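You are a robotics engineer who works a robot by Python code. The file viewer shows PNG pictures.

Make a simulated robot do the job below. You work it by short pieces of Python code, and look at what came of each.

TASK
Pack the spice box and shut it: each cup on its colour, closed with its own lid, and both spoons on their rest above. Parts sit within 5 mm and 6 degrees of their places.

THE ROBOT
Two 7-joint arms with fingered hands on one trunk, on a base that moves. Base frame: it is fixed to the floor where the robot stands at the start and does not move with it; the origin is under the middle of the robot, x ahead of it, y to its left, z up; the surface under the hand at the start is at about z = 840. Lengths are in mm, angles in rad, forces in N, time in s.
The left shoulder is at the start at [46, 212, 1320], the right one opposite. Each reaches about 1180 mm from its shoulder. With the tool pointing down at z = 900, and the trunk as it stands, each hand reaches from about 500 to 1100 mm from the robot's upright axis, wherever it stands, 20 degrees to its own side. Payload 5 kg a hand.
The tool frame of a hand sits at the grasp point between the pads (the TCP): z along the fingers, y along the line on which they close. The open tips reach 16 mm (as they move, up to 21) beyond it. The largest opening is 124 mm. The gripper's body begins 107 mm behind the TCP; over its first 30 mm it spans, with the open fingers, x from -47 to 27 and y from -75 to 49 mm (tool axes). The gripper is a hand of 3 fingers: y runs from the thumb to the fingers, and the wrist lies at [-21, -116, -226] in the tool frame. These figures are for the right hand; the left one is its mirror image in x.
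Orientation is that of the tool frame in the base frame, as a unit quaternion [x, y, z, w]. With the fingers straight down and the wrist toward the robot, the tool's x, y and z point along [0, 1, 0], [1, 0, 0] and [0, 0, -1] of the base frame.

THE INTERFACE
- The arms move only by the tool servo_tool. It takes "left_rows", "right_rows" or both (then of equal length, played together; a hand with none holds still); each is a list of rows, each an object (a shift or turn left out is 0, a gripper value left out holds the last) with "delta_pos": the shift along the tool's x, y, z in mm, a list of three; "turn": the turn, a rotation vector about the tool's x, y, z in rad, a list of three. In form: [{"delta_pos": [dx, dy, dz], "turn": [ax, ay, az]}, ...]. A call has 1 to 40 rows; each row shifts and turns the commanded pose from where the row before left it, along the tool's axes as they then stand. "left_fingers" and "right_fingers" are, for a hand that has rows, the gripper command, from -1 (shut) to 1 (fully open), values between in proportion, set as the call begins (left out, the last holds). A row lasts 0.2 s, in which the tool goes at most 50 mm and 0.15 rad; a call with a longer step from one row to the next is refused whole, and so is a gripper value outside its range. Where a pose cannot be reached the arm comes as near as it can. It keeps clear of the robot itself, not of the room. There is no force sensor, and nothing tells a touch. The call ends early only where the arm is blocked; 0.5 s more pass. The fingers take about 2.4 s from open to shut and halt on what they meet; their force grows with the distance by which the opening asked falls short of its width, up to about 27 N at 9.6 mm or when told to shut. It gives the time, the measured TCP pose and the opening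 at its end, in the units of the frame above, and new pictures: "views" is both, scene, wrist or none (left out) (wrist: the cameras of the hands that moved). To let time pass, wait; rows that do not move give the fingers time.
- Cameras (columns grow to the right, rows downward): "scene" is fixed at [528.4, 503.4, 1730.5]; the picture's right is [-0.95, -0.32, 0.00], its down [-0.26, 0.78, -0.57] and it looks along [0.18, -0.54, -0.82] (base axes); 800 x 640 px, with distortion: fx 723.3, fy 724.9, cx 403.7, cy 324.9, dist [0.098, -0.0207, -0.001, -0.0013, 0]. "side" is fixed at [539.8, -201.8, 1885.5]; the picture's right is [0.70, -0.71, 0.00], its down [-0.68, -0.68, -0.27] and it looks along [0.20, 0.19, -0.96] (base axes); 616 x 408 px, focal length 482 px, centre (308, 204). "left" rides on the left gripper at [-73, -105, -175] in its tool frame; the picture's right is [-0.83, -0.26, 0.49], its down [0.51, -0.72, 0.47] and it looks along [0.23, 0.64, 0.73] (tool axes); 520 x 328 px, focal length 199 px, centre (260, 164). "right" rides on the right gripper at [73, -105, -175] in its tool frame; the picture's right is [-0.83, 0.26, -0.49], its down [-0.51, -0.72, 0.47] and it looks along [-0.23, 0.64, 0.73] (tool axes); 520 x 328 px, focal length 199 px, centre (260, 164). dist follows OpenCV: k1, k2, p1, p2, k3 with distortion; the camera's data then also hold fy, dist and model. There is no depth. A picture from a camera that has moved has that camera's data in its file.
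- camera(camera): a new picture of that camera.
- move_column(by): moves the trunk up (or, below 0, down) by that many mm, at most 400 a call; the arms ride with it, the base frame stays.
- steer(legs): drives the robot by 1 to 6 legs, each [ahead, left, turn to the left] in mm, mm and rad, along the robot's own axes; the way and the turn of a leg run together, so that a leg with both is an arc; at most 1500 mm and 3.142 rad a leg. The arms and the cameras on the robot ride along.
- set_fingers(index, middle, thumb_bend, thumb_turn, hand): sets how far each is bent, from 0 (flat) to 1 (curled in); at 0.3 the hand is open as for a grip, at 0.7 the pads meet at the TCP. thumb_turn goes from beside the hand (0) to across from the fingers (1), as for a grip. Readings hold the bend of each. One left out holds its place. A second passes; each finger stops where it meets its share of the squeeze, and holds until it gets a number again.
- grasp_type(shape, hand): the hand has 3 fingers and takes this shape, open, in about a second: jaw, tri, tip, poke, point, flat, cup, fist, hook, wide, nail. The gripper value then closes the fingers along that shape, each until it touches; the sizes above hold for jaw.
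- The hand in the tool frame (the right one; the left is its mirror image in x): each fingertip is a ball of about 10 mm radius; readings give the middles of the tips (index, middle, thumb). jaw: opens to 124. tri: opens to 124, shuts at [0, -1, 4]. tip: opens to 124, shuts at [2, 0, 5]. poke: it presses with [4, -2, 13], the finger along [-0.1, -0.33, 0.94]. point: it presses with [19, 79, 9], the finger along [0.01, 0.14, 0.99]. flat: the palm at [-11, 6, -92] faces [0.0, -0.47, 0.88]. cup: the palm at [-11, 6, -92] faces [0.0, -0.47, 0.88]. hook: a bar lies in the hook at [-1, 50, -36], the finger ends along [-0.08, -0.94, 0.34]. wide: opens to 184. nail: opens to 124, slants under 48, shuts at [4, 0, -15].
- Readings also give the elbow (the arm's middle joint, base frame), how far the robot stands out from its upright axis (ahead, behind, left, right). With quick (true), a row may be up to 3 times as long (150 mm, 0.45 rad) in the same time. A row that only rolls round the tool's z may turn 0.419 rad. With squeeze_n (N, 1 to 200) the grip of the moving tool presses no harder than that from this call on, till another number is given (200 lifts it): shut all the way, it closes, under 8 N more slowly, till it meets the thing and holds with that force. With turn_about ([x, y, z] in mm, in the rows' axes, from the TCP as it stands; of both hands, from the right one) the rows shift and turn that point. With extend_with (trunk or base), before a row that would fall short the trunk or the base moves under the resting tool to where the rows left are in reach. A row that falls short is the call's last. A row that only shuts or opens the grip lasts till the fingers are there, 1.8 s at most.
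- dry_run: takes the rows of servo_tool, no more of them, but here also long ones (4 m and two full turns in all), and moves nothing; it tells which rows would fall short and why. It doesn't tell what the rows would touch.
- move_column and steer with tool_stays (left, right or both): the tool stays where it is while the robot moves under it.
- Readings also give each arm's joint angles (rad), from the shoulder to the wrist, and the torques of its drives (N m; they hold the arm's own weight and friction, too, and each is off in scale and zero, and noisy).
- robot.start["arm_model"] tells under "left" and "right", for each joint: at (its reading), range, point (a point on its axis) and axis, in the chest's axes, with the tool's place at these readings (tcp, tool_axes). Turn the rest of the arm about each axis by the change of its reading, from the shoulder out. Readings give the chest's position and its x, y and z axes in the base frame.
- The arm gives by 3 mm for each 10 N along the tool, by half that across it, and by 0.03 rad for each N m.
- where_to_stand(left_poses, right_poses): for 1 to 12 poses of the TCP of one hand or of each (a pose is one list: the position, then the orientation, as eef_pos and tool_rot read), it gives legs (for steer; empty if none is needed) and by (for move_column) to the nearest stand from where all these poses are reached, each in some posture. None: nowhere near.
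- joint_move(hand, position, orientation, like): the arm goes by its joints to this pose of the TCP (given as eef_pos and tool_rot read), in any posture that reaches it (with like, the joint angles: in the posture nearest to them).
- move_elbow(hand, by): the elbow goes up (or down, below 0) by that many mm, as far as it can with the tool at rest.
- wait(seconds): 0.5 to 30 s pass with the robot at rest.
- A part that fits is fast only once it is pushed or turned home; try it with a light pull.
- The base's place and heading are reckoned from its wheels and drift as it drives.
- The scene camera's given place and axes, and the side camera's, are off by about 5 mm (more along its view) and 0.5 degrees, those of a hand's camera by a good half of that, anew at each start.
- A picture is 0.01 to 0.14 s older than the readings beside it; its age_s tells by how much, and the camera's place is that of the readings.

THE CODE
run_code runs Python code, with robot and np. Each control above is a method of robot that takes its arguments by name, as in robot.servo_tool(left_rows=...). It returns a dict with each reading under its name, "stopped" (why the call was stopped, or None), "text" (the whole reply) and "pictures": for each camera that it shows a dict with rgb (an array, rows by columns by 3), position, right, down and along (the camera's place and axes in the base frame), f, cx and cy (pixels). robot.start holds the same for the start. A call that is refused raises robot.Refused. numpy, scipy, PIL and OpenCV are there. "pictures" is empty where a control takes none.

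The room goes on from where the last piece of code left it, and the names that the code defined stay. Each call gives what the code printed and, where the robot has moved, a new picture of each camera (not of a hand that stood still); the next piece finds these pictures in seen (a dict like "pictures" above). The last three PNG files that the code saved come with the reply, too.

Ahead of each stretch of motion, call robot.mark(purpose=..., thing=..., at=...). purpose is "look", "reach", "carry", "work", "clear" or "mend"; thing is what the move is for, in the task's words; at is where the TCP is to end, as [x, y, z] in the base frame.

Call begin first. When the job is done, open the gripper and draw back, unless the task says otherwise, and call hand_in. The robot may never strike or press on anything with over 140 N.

Request:
begin()

```text
The code runs in /workdir/runs/start0.
time: 0.0
left_eef_pos: [774.0, 274.7, 1135.5]
left_tool_rot: [0.707, 0.708, 0.0, 0.0]
left_width: 123.6
left_shape: jaw
left_bend: [0.3, 0.3, 0.3, 0.97]
left_fingertips: [[-8.7, 71.0, 3.7], [15.9, 71.6, 5.6], [0.5, -72.3, 3.2]]
left_joint angles: [1.14, 0.538, -0.3, 1.827, 0.578, -1.798, 0.396]
left_joint torques: [23.95, 8.24, 16.7, 5.43, -0.87, 1.37, 0.02]
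left_elbow: [372.3, 448.3, 1058.7]
right_eef_pos: [654.7, -228.4, 1087.8]
right_tool_rot: [0.707, 0.707, 0.0, 0.0]
right_width: 123.6
right_shape: jaw
right_bend: [0.3, 0.3, 0.3, 0.97]
right_fingertips: [[8.7, 70.8, 3.8], [-15.5, 72.1, 5.1], [0.1, -72.0, 1.9]]
right_joint angles: [0.871, 0.347, -0.127, 2.169, 0.363, -1.995, 0.325]
right_joint torques: [29.1, 7.85, 4.53, 9.04, -0.29, 1.35, 0.26]
right_elbow: [313.5, -368.4, 953.3]
trunk travel left (down, up): [-506.0, 58.0]
robot x, y, heading: [2.6, -1.3, -0.002]
stands out: [870.0, 260.0, 538.0, 450.0]
chest position: [27.6, -0.4, 1325.8]
chest axes: [[0.9476, 0.0, -0.3195], [0.0, 1.0, 0.0], [0.3195, 0.0, 0.9476]]
at 0 s; pictures: scene, right, left, side
```

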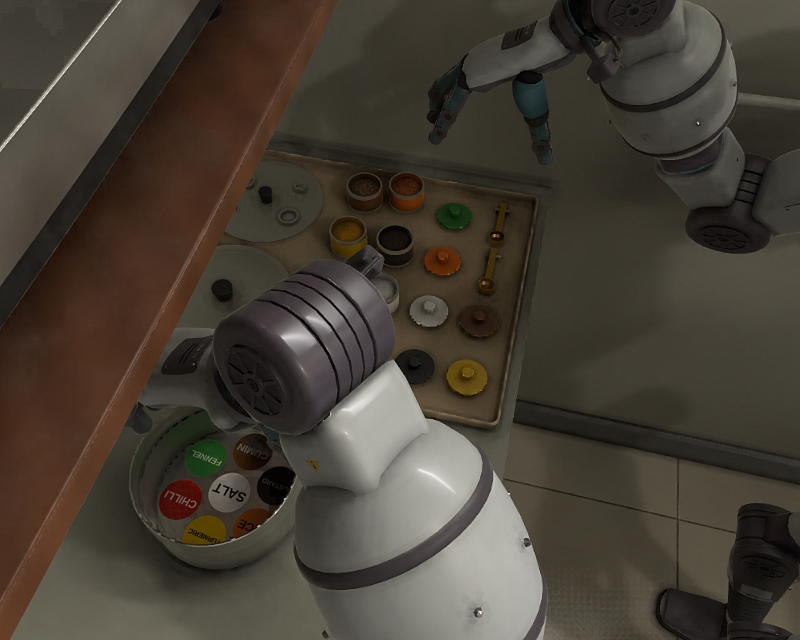

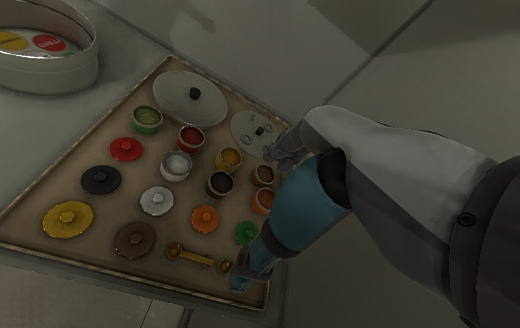

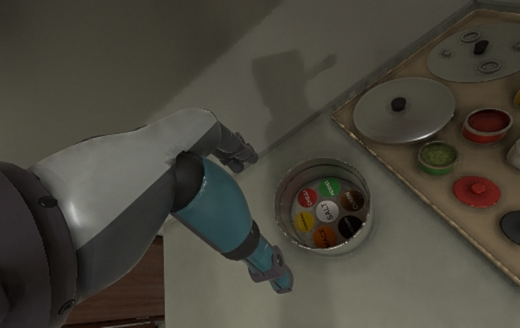

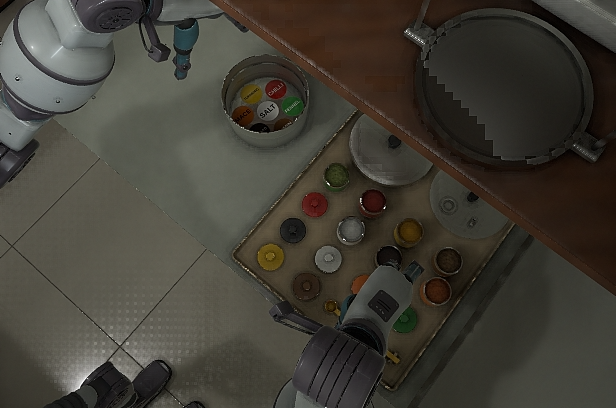

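```python
import numpy as np, cv2
from PIL import Image
S=robot.start
print(S.keys())
for k,p in S['pictures'].items():
    print(k,{a:(b if a!='rgb' else b.shape) for a,b in p.items()})
print(S['arm_model'])
def up(rgb,box,s,name,g=1.0):
    x0,y0,x1,y1=box
    im=rgb[y0:y1,x0:x1]
    im=cv2.resize(im,None,fx=s,fy=s,interpolation=cv2.INTER_CUBIC)
    im=(255*(im/255.)**g).astype(np.uint8)
    Image.fromarray(im).save(name)
P=S['pictures']
up(P['scene']['rgb'],(200,130,560,440),3,'a.png',0.7)
up(P['side']['rgb'],(200,40,540,408),3,'b.png',0.7)
up(P['right']['rgb'],(0,0,320,328),3,'c.png',0.7)
```

```text
dict_keys(['stopped', 'text', 'time', 'left_eef_pos', 'left_tool_rot', 'left_width', 'left_shape', 'left_bend', 'left_fingertips', 'left_joint angles', 'left_joint torques', 'left_elbow', 'right_eef_pos', 'right_tool_rot', 'right_width', 'right_shape', 'right_bend', 'right_fingertips', 'right_joint angles', 'right_joint torques', 'right_elbow', 'trunk travel left (down, up)', 'robot x, y, heading', 'stands out', 'chest position', 'chest axes', 'pictures', 'arm_model'])
scene {'position': array([ 528.4,  503.4, 1730.5]), 'right': array([-0.9475, -0.3198,  0.    ]), 'down': array([-0.2625,  0.7777, -0.5713]), 'along': array([ 0.1827, -0.5412, -0.8208]), 'f': 723.3, 'cx': 403.7, 'cy': 324.9, 'fy': 724.9, 'dist': array([ 0.098 , -0.0207, -0.001 , -0.0013,  0.    ]), 'model': 'radial', 'age_s': 0.067, 'rgb': (640, 800, 3)}
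right {'position': array([ 550. , -155.8, 1262.4]), 'right': array([ 0.2639, -0.8299,  0.4916]), 'down': array([-0.7216, -0.5081, -0.4703]), 'along': array([ 0.6401, -0.2305, -0.7329]), 'f': 198.9, 'cx': 260.0, 'cy': 164.0, 'age_s': 0.031, 'rgb': (328, 520, 3)}
left {'position': array([ 668.6,  203.1, 1310.9]), 'right': array([-0.2618, -0.8303, -0.4919]), 'down': array([-0.7215,  0.5069, -0.4716]), 'along': array([ 0.6409,  0.2314, -0.7318]), 'f': 198.9, 'cx': 260.0, 'cy': 164.0, 'age_s': 0.022, 'rgb': (328, 520, 3)}
side {'position': array([ 539.8, -201.8, 1885.5]), 'right': array([ 0.7025, -0.7117,  0.    ]), 'down': array([-0.6844, -0.6756, -0.2741]), 'along': array([ 0.1951,  0.1926, -0.9617]), 'f': 482.5, 'cx': 308.0, 'cy': 204.0, 'age_s': 0.053, 'rgb': (408, 616, 3)}
{'left': {'at': [1.139, 0.53774, -0.30037, 1.82701, 0.57735, -1.79751, 0.39584], 'range': [[-1.15192, 2.96706], [-0.40143, 2.56563], [-2.56563, 2.56563], [0.03491, 2.51327], [-2.86234, 2.86234], [-2.00713, 2.00713], [-3.00197, 3.00197]], 'point': [[20.0, 127.9, 0.0], [20.0, 211.7, 0.0], [131.9, 285.2, -51.6], [412.5, 447.6, -143.1], [490.0, 410.0, -25.5], [586.8, 297.2, 235.5], [632.1, 297.2, 204.4]], 'axis': [[0.0, -1.0, 0.0], [0.4186, 0.0, 0.9082], [-0.78, -0.5121, 0.3595], [0.3205, -0.8205, -0.4734], [-0.3223, 0.3756, -0.869], [-0.2176, -0.9227, -0.3181], [-0.8253, -0.0001, 0.5647]], 'slides': [False, False, False, False, False, False, False], 'tcp': [768.5, 275.9, 58.7], 'tool_axes': [[-0.0002, 1.0, -0.0001], [0.9477, 0.0002, 0.3192], [0.3192, -0.0001, -0.9477]]}, 'right': {'at': [0.87162, 0.34767, -0.12654, 2.16944, 0.3632, -1.99456, 0.32411], 'range': [[-1.15192, 2.96706], [-0.40143, 2.56563], [-2.56563, 2.56563], [0.03491, 2.51327], [-2.86234, 2.86234], [-2.00713, 2.00713], [-3.00197, 3.00197]],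 'point': [[20.0, -128.0, 0.0], [20.0, -211.7, 0.0], [123.3, -260.6, -86.8], [388.4, -370.4, -263.2], [444.3, -337.2, -132.8], [489.1, -250.1, 151.1], [534.5, -250.1, 120.0]], 'axis': [[0.0, -1.0, 0.0], [-0.6436, 0.0, -0.7654], [0.7196, -0.3407, -0.6051], [-0.1774, -0.9327, 0.3141], [0.149, 0.29, 0.9453], [0.1798, -0.948, 0.2625], [0.825, 0.0, -0.5651]], 'slides': [False, False, False, False, False, False, False], 'tcp': [670.7, -228.7, -25.7], 'tool_axes': [[0.0002, 1.0, 0.0003], [0.9478, -0.0002, 0.3188], [0.3188, 0.0002, -0.9478]]}}
at 0 s; pictures: a.png, b.png, c.png
```

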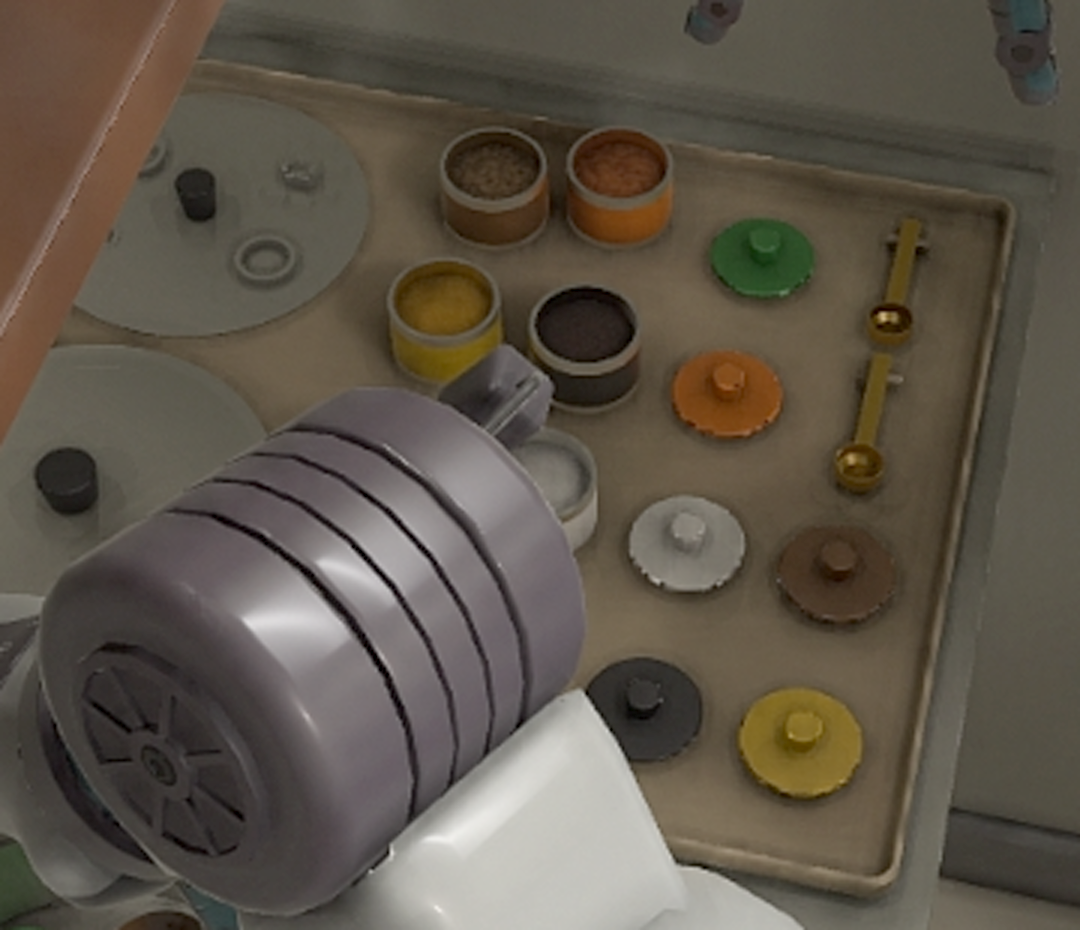

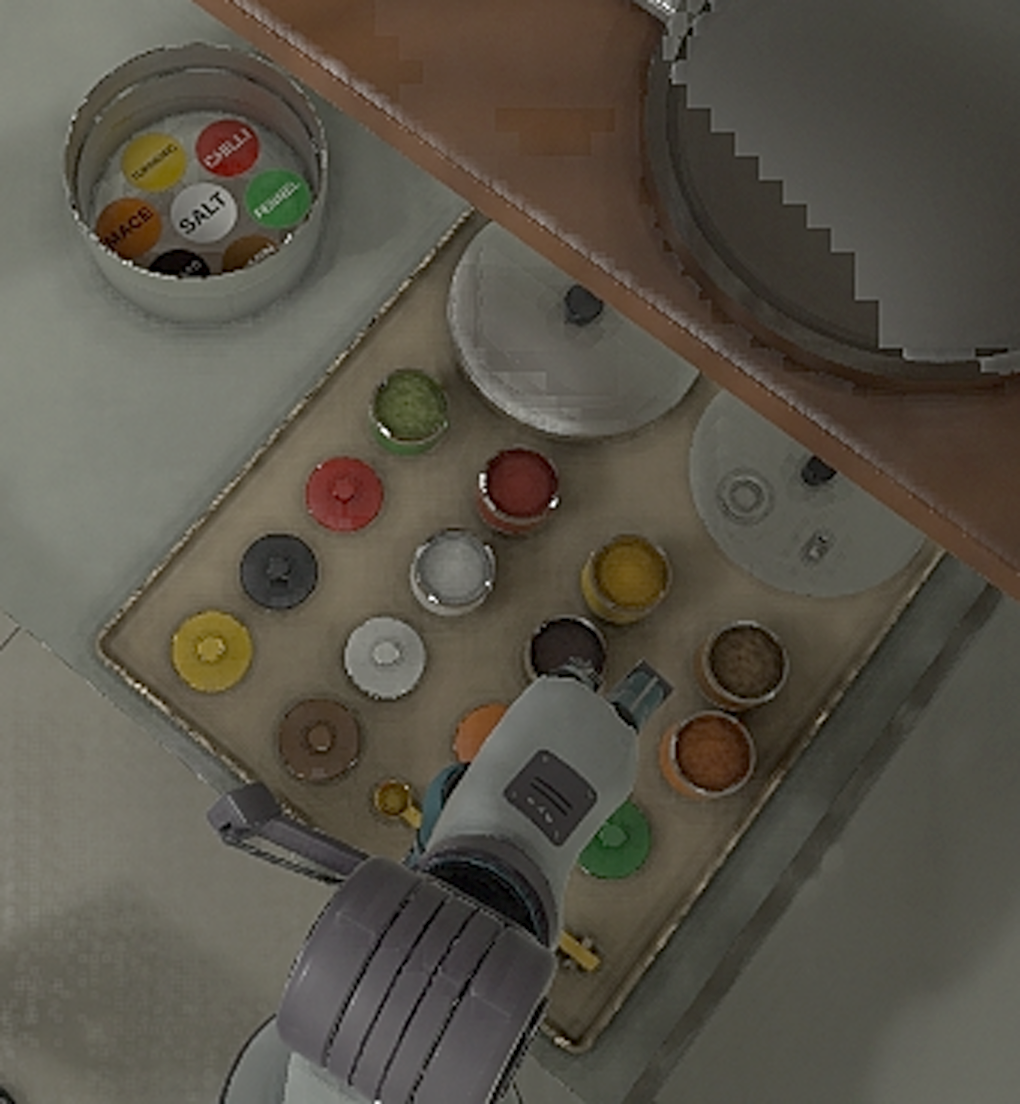

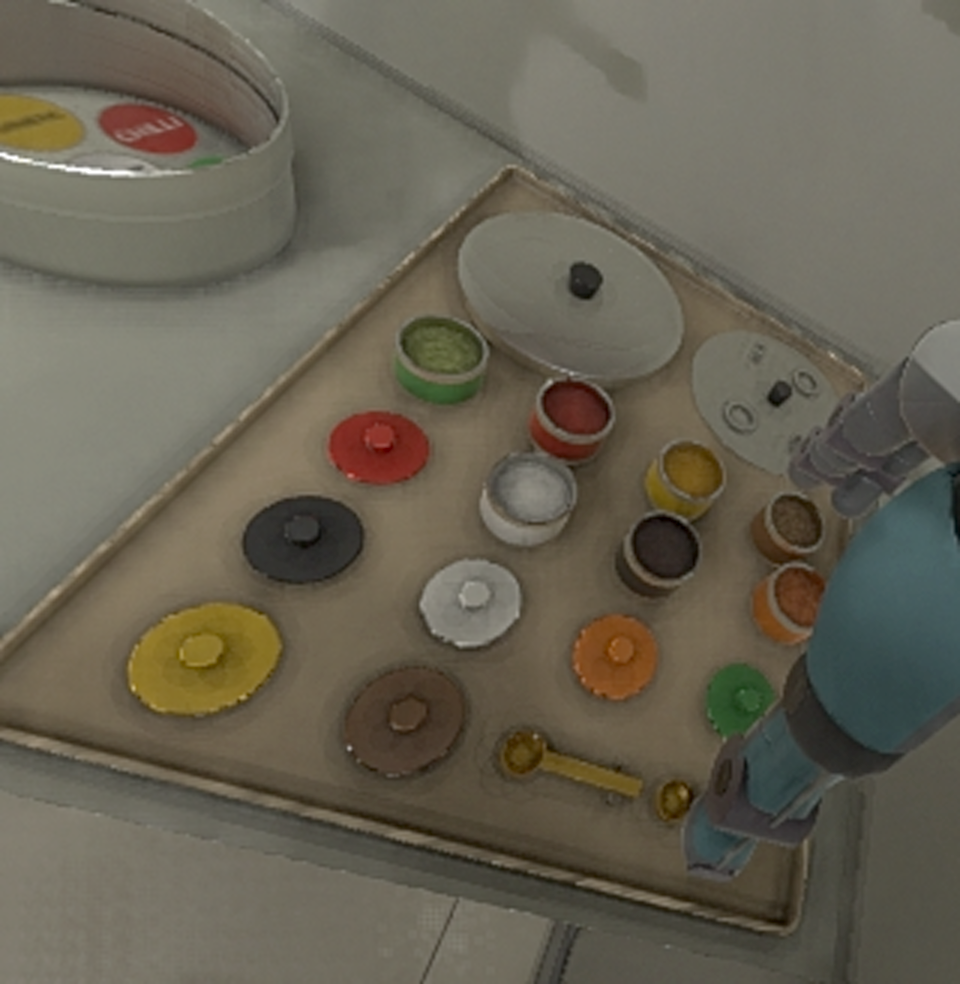

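```python
from scipy.spatial.transform import Rotation as Rot
from scipy.optimize import least_squares
def Rc(p): return np.array([p['right'],p['down'],p['along']],float)
def proj(p,X):
    X=np.atleast_2d(np.array(X,float)); c=(X-p['position'])@Rc(p).T
    x=c[:,0]/c[:,2]; y=c[:,1]/c[:,2]
    if 'dist' in p and p['dist'] is not None:
        k1,k2,p1,p2,k3=p['dist']; r2=x*x+y*y; k=1+k1*r2+k2*r2**2+k3*r2**3
        x,y=x*k+2*p1*x*y+p2*(r2+2*x*x), y*k+p1*(r2+2*y*y)+2*p2*x*y
    return np.stack([p['cx']+p['f']*x,p['cy']+p.get('fy',p['f'])*y],1)
def ray(p,uv):
    u,v=uv
    x=(u-p['cx'])/p['f']; y=(v-p['cy'])/p.get('fy',p['f'])
    if 'dist' in p and p['dist'] is not None:
        x,y=cv2.undistortPoints(np.array([[[x,y]]],float),np.eye(3),np.array(p['dist'],float))[0,0]
    d=np.linalg.solve(Rc(p),np.array([x,y,1.])); return d/np.linalg.norm(d)
def onz(p,uv,z):
    d=ray(p,uv); return p['position']+d*(z-p['position'][2])/d[2]
def tri(obs):
    A=np.zeros((3,3));b=np.zeros(3)
    for p,uv in obs:
        d=ray(p,uv);M=np.eye(3)-np.outer(d,d);A+=M;b+=M@p['position']
    X=np.linalg.solve(A,b)
    return X,[np.round(proj(p,X)[0]-uv,1) for p,uv in obs]
np.set_printoptions(precision=1,suppress=True,linewidth=160)
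up(P['scene']['rgb'],(110,380,330,590),5,'a.png',0.7)
up(P['left']['rgb'],(260,0,520,270),4,'b.png',0.7)
up(P['side']['rgb'],(210,45,325,155),9,'c.png',0.7)
def A(u,v): return (200+(u+.5)/3-.5,130+(v+.5)/3-.5)
def B(u,v): return (200+(u+.5)/3-.5,40+(v+.5)/3-.5)
def C(u,v): return ((u+.5)/3-.5,(v+.5)/3-.5)
sc,sd,rt,lf=P['scene'],P['side'],P['right'],P['left']
for n,o in dict(
 ylid=[(sc,A(803,725)),(sd,B(210,648)),(rt,C(201,648))],
 klid=[(sc,A(643,692)),(sd,B(279,569)),(rt,C(302,527))],
 wlid=[(sc,A(687,525)),(sd,B(385,652)),(rt,C(475,593))],
 blid=[(sc,A(840,555)),(sd,B(319,738)),(rt,C(408,712))],
 ycup=[(sc,A(444,301)),(sd,B(631,572)),(rt,C(690,468))],
 bcup=[(sc,A(493,168)),(sd,B(746,661)),(rt,C(793,521))],
 bigk=[(sc,A(66,467)),(sd,B(584,301)),(rt,C(586,274))],
 insk=[(sc,A(195,183)),(sd,B(819,468)),(rt,C(781,390))],
 corner=[(sc,A(888,882)),(sd,B(100,648))],
 corner2=[(sc,A(1011,201)),(sd,B(574,1049)),(rt,C(793,932))],
).items(): print(n,*tri(o))
```

```text
ylid [609.5 -21.4 863.8] [array([1.6, 0.8]), array([1.1, 0. ]), array([-0.7, -1. ])]
klid [684.9 -14.5 863.8] [array([2., 1.]), array([ 0.9, -0.4]), array([ 0.1, -0.8])]
wlid [ 694.6 -112.7  865.7] [array([1.7, 0.9]), array([1.3, 0.2]), array([-0.6, -1.2])]
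blid [ 619.1 -121.   864.2] [array([1.3, 0.4]), array([ 1.1, -0.2]), array([-0.8, -0.4])]
ycup [ 855.  -196.4  883.5] [array([1.2, 1.2]), array([ 0.3, -0.3]), array([ 0.6, -0.4])]
bcup [ 864.2 -295.5  882.5] [array([1.4, 1.5]), array([ 0.4, -0.5]), array([ 0.7, -0.4])]
bigk [988.9 -34.9 880.6] [array([2.7, 2.8]), array([ 1. , -0.3]), array([ 0.7, -1.1])]
insk [1018.  -243.5  867.5] [array([2.5, 2.7]), array([ 1.1, -0.8]), array([ 0.7, -0.7])]
corner [553.8  38.6 853.5] [array([0.6, 0.2]), array([ 0.3, -0.3])]
corner2 [ 592.8 -384.2  864.3] [array([ 1.8, -0.5]), array([ 1.2, -0.4]), array([-1.3, -0.6])]
at 0 s; pictures: a.png, b.png, c.png
```

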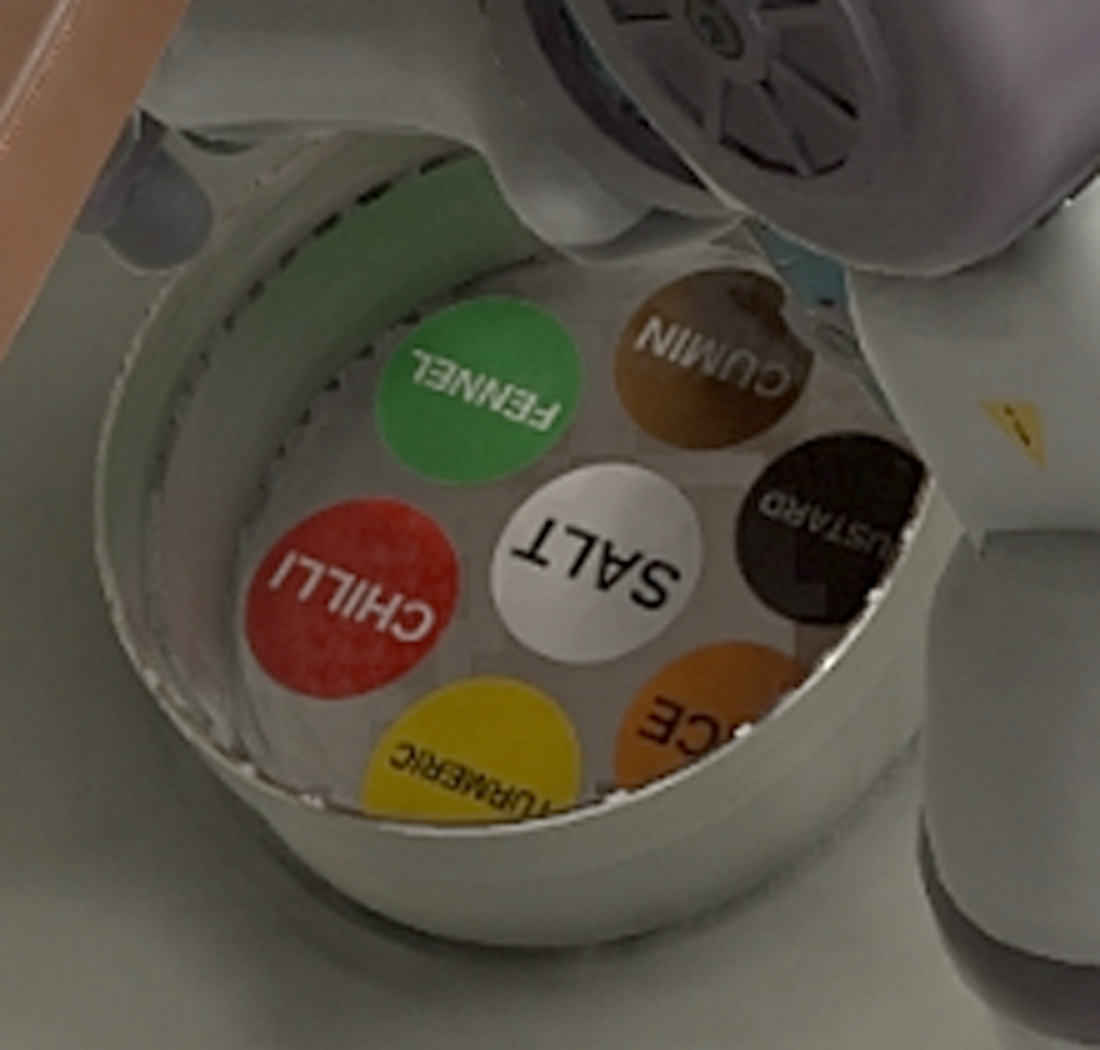

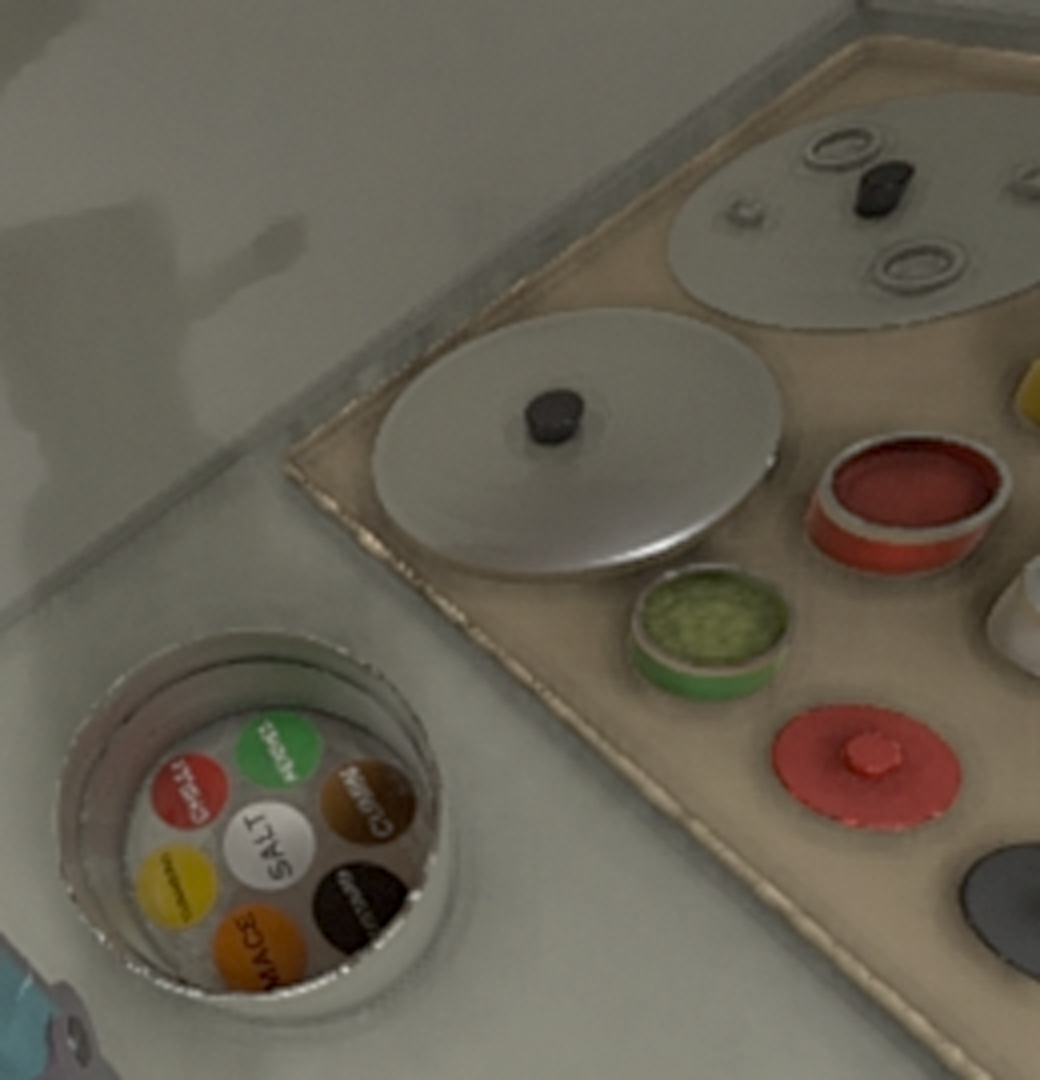

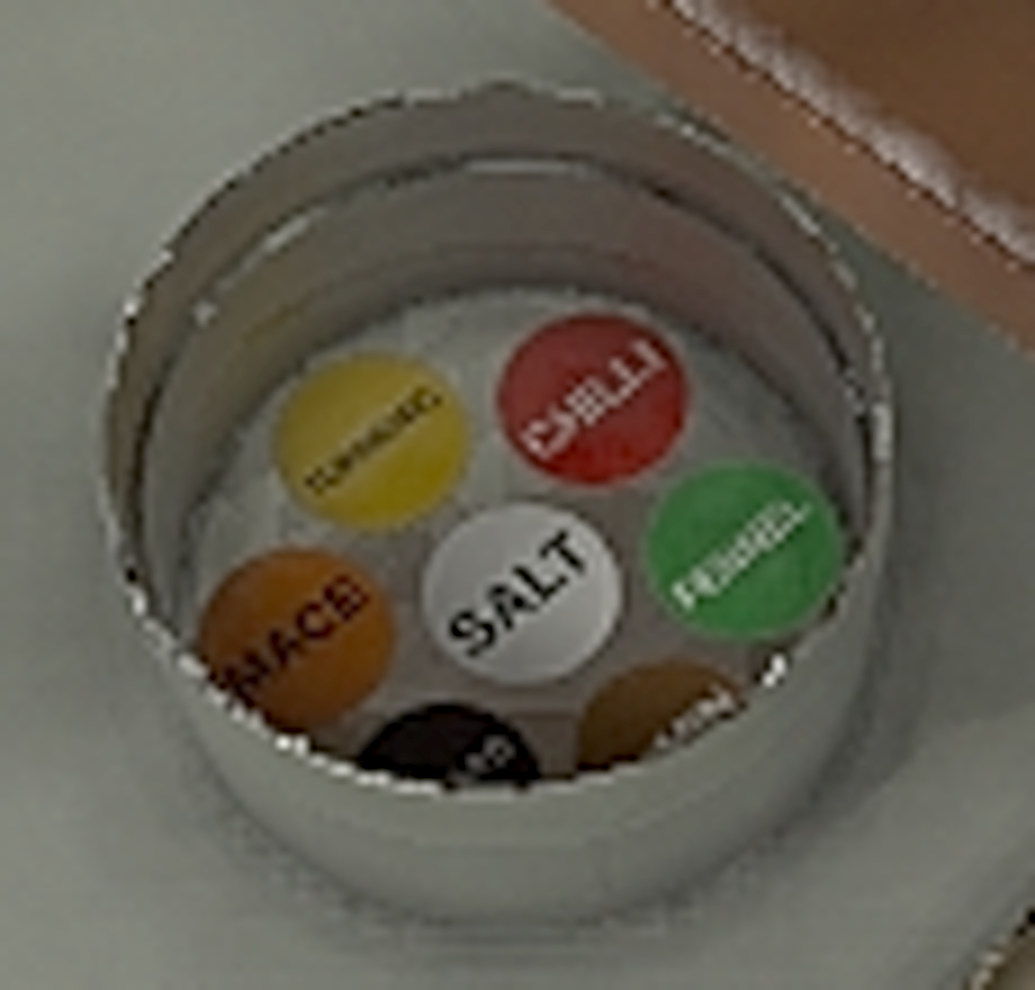

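```python
def mk(x0,y0,s): return lambda u,v:(x0+(u+.5)/s-.5,y0+(v+.5)/s-.5)
A2=mk(110,380,5);L2=mk(260,0,4);B2=mk(210,45,9)
for n,o in dict(
 salt=[(sc,A2(596,562)),(sd,B2(522,592)),(lf,L2(268,845))],
 chil=[(sc,A2(352,597)),(sd,B2(594,399)),(lf,L2(189,791)),(rt,C(148,128))],
 fenn=[(sc,A2(479,389)),(sd,B2(745,549)),(lf,L2(279,748))],
 turm=[(sc,A2(471,782)),(sd,B2(372,439)),(lf,L2(177,885))],
 cumin=[(sc,A2(715,358)),(lf,L2(369,801))],
 must=[(sc,A2(838,528)),(lf,L2(361,907))],
 mace=[(sd,B2(296,639)),(lf,L2(260,950))],
 rlid=[(sd,B(343,488)),(lf,L2(873,749)),(rt,C(381,434))],
 gcup=[(sd,B(409,405)),(lf,L2(713,618)),(rt,C(442,350))],
 rcup=[(sd,B(519,484)),(lf,L2(915,487)),(rt,C(575,410))],
 bigk=[(sc,A(66,467)),(sd,B(584,301)),(rt,C(586,274)),(lf,L2(555,409))],
 insk=[(sc,A(195,183)),(sd,B(819,468)),(rt,C(781,390)),(lf,L2(889,175))],
).items(): print(n,*tri(o))
# cabinet front edges: planes through the cameras
def edge(p,a,b):
    n=np.cross(ray(p,a),ray(p,b));n/=np.linalg.norm(n);return n,n@p['position']
def isect(e1,e2):
    for y in (-300,0,300):
        M=np.array([e1[0],e2[0],[0,1,0]]);print(np.linalg.solve(M,[e1[1],e2[1],y]))
up(sc['rgb'],(0,0,800,640),1.5,'a.png',0.7)
up(sd['rgb'],(0,0,616,408),2,'b.png',0.7)
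up(lf['rgb'],(0,0,520,328),2,'c.png',0.7)
isect(edge(sc,(337,0),(0,638)),edge(sd,(213,0),(616,297)))
```

```text
salt [848.6 236.7 846.6] [array([3.1, 1.3]), array([ 0.3, -0.3]), array([-0.7, -1.3])]
chil [902.8 264.3 841.8] [array([3.4, 3. ]), array([0.7, 0.2]), array([-0.4, -0.7]), array([ 0.7, -1.2])]
fenn [899.  203.5 846.3] [array([3.1, 1.2]), array([ 0.5, -0.3]), array([-0.9, -1. ])]
turm [851.3 296.2 847.6] [array([3.4, 1.1]), array([ 0.5, -0.1]), array([-1.1, -1.1])]
cumin [846.5 175.8 844. ] [array([2.3, 1.1]), array([-0.8, -1.4])]
must [795.5 209.8 848.8] [array([1.9, 0.6]), array([-0.8, -1.1])]
mace [794.8 267.2 850.5] [array([-0.1,  0.2]), array([-0.2, -0.2])]
rlid [759.9  -6.  863.1] [array([0.9, 0.5]), array([-0. ,  0.3]), array([-1.1, -0.5])]
gcup [835.5   1.3 876.8] [array([0.6, 0.8]), array([-0.3,  0.4]), array([-0.4, -0.8])]
rcup [847.4 -96.7 879.2] [array([0.4, 0.4]), array([-0.1,  0. ]), array([-0.4, -0.3])]
bigk [989.5 -34.4 878.9] [array([2.4, 3.7]), array([ 0.9, -0.3]), array([ 0.5, -0.9]), array([ 0.4, -1. ])]
insk [1018.3 -243.5  867.5] [array([2.4, 2.7]), array([ 1.2, -0.9]), array([ 0.7, -0.8]), array([0.3, 0.2])]
[ 777.7 -300.  1398.7]
[ 752.     0.  1398.9]
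[ 726.4  300.  1399.2]
at 0 s; pictures: a.png, b.png, c.png
```

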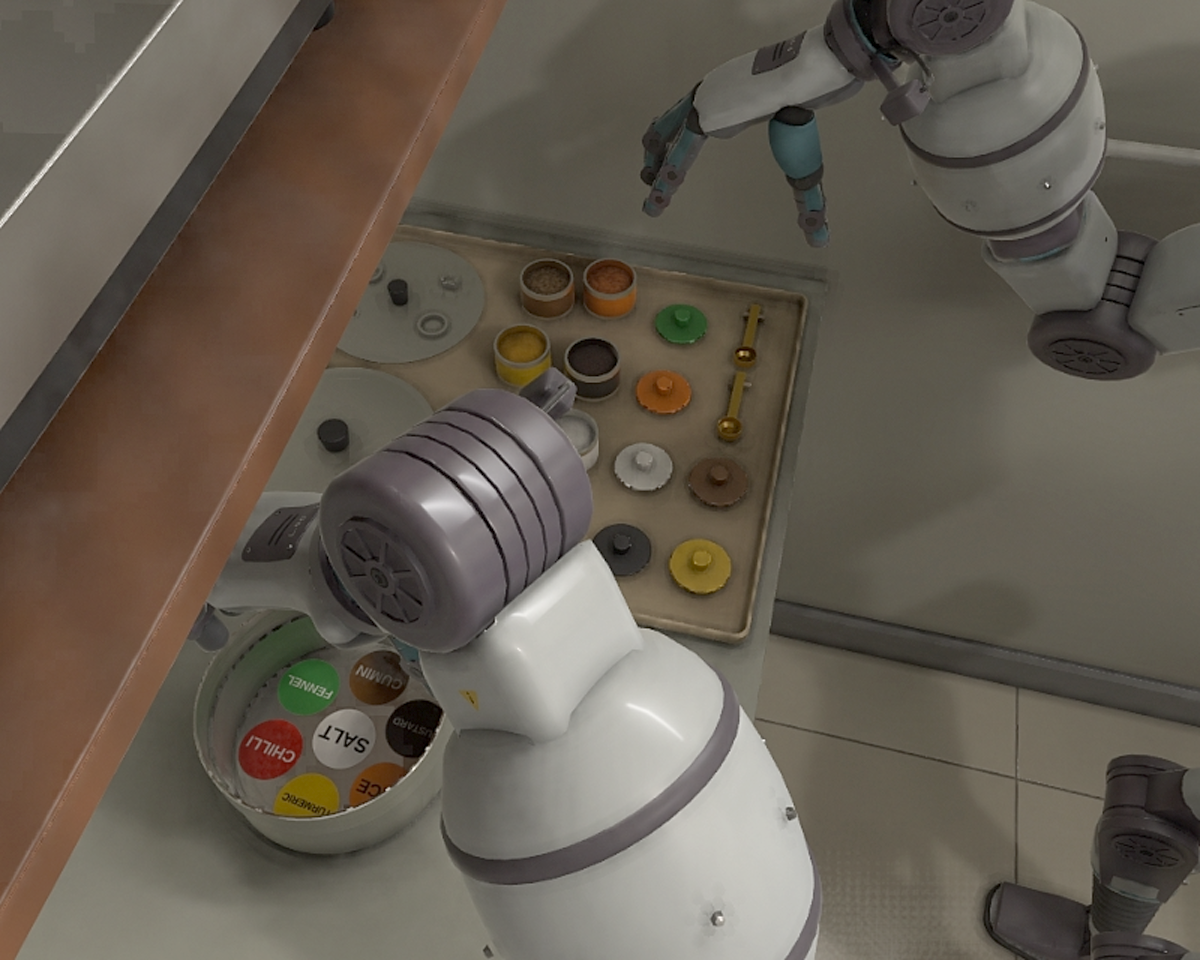

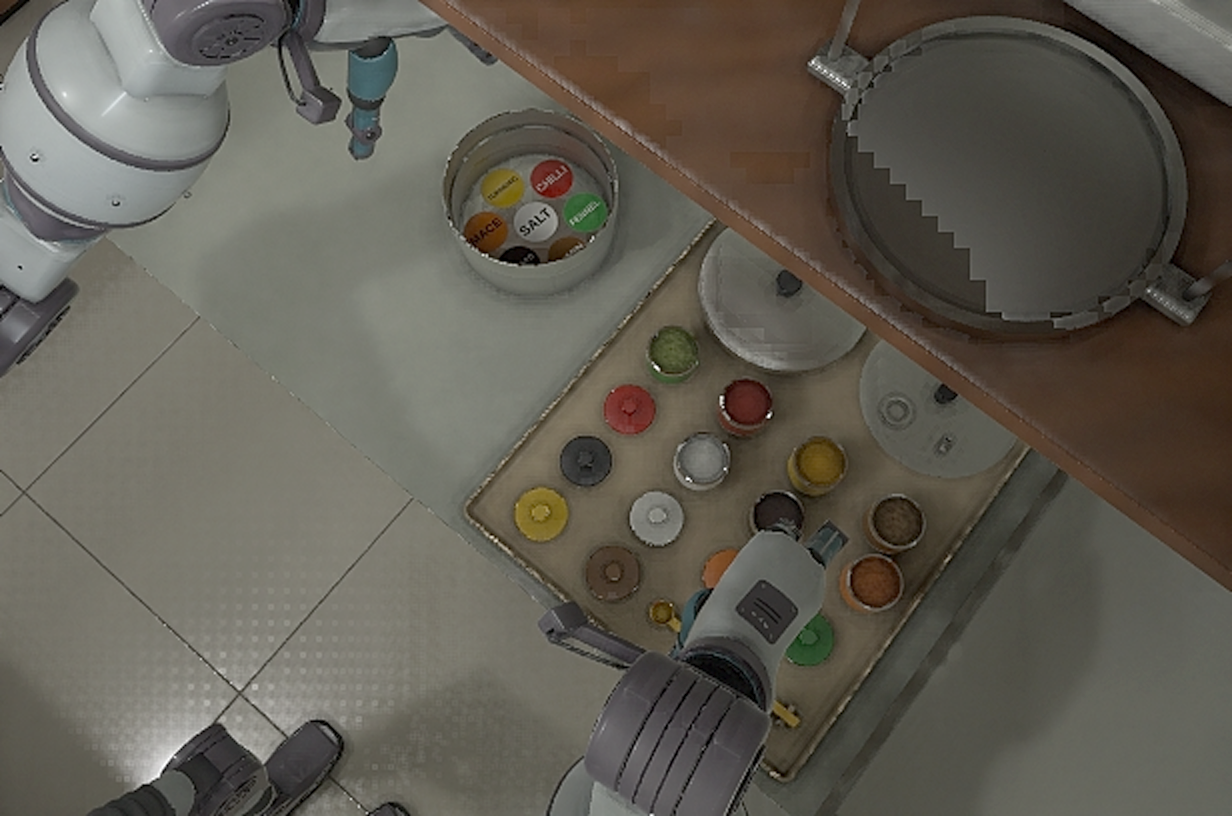

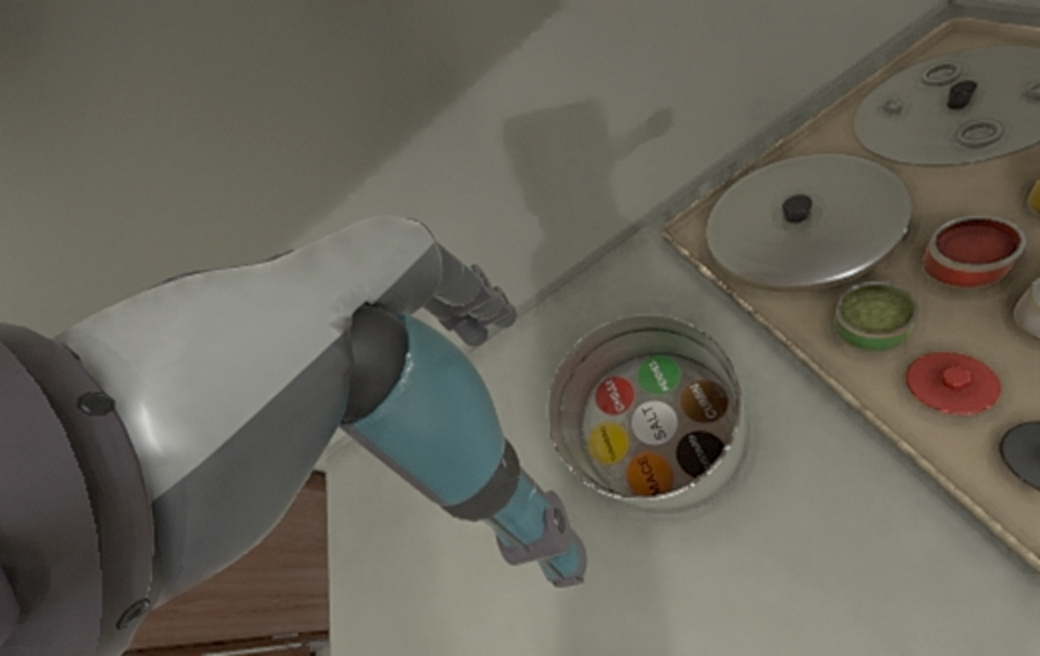

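```python
up(sc['rgb'],(320,160,525,345),6,'a.png',0.7)
up(sc['rgb'],(410,0,620,175),6,'b.png',0.6)
up(rt['rgb'],(30,90,290,300),5,'c.png',0.7)
# wall: line of the upstand and the skirting
for uv in [(266,141),(400,160),(553,181),(266,147),(553,187)]:
    print(uv,onz(sc,uv,840),onz(sc,uv,860))
for uv in [(516,424),(800,482)]:
    print(uv,onz(sc,uv,0))
for uv in [(553,187),(505,480)]: print('front',onz(sc,uv,840))
print(onz(sd,(60,123),840),onz(sd,(232,268),840))
```

```text
(266, 141) [1089.7 -385.5  840. ] [1077.1 -365.6  860. ]
(400, 160) [ 846.2 -418.   840. ] [ 839.1 -397.3  860. ]
(553, 181) [ 578.9 -452.1  840. ] [ 577.8 -430.6  860. ]
(266, 147) [1083.2 -371.3  840. ] [1070.7 -351.6  860. ]
(553, 187) [ 575.9 -437.9  840. ] [ 574.8 -416.8  860. ]
(516, 424) [ 528.9 -430.2    0. ]
(800, 482) [-166.5 -503.4    0. ]
front [ 575.9 -437.9  840. ]
front [523.5 106.2 840. ]
[481.4 565.2 840. ] [533.1  23.5 840. ]
at 0 s; pictures: a.png, b.png, c.png
```

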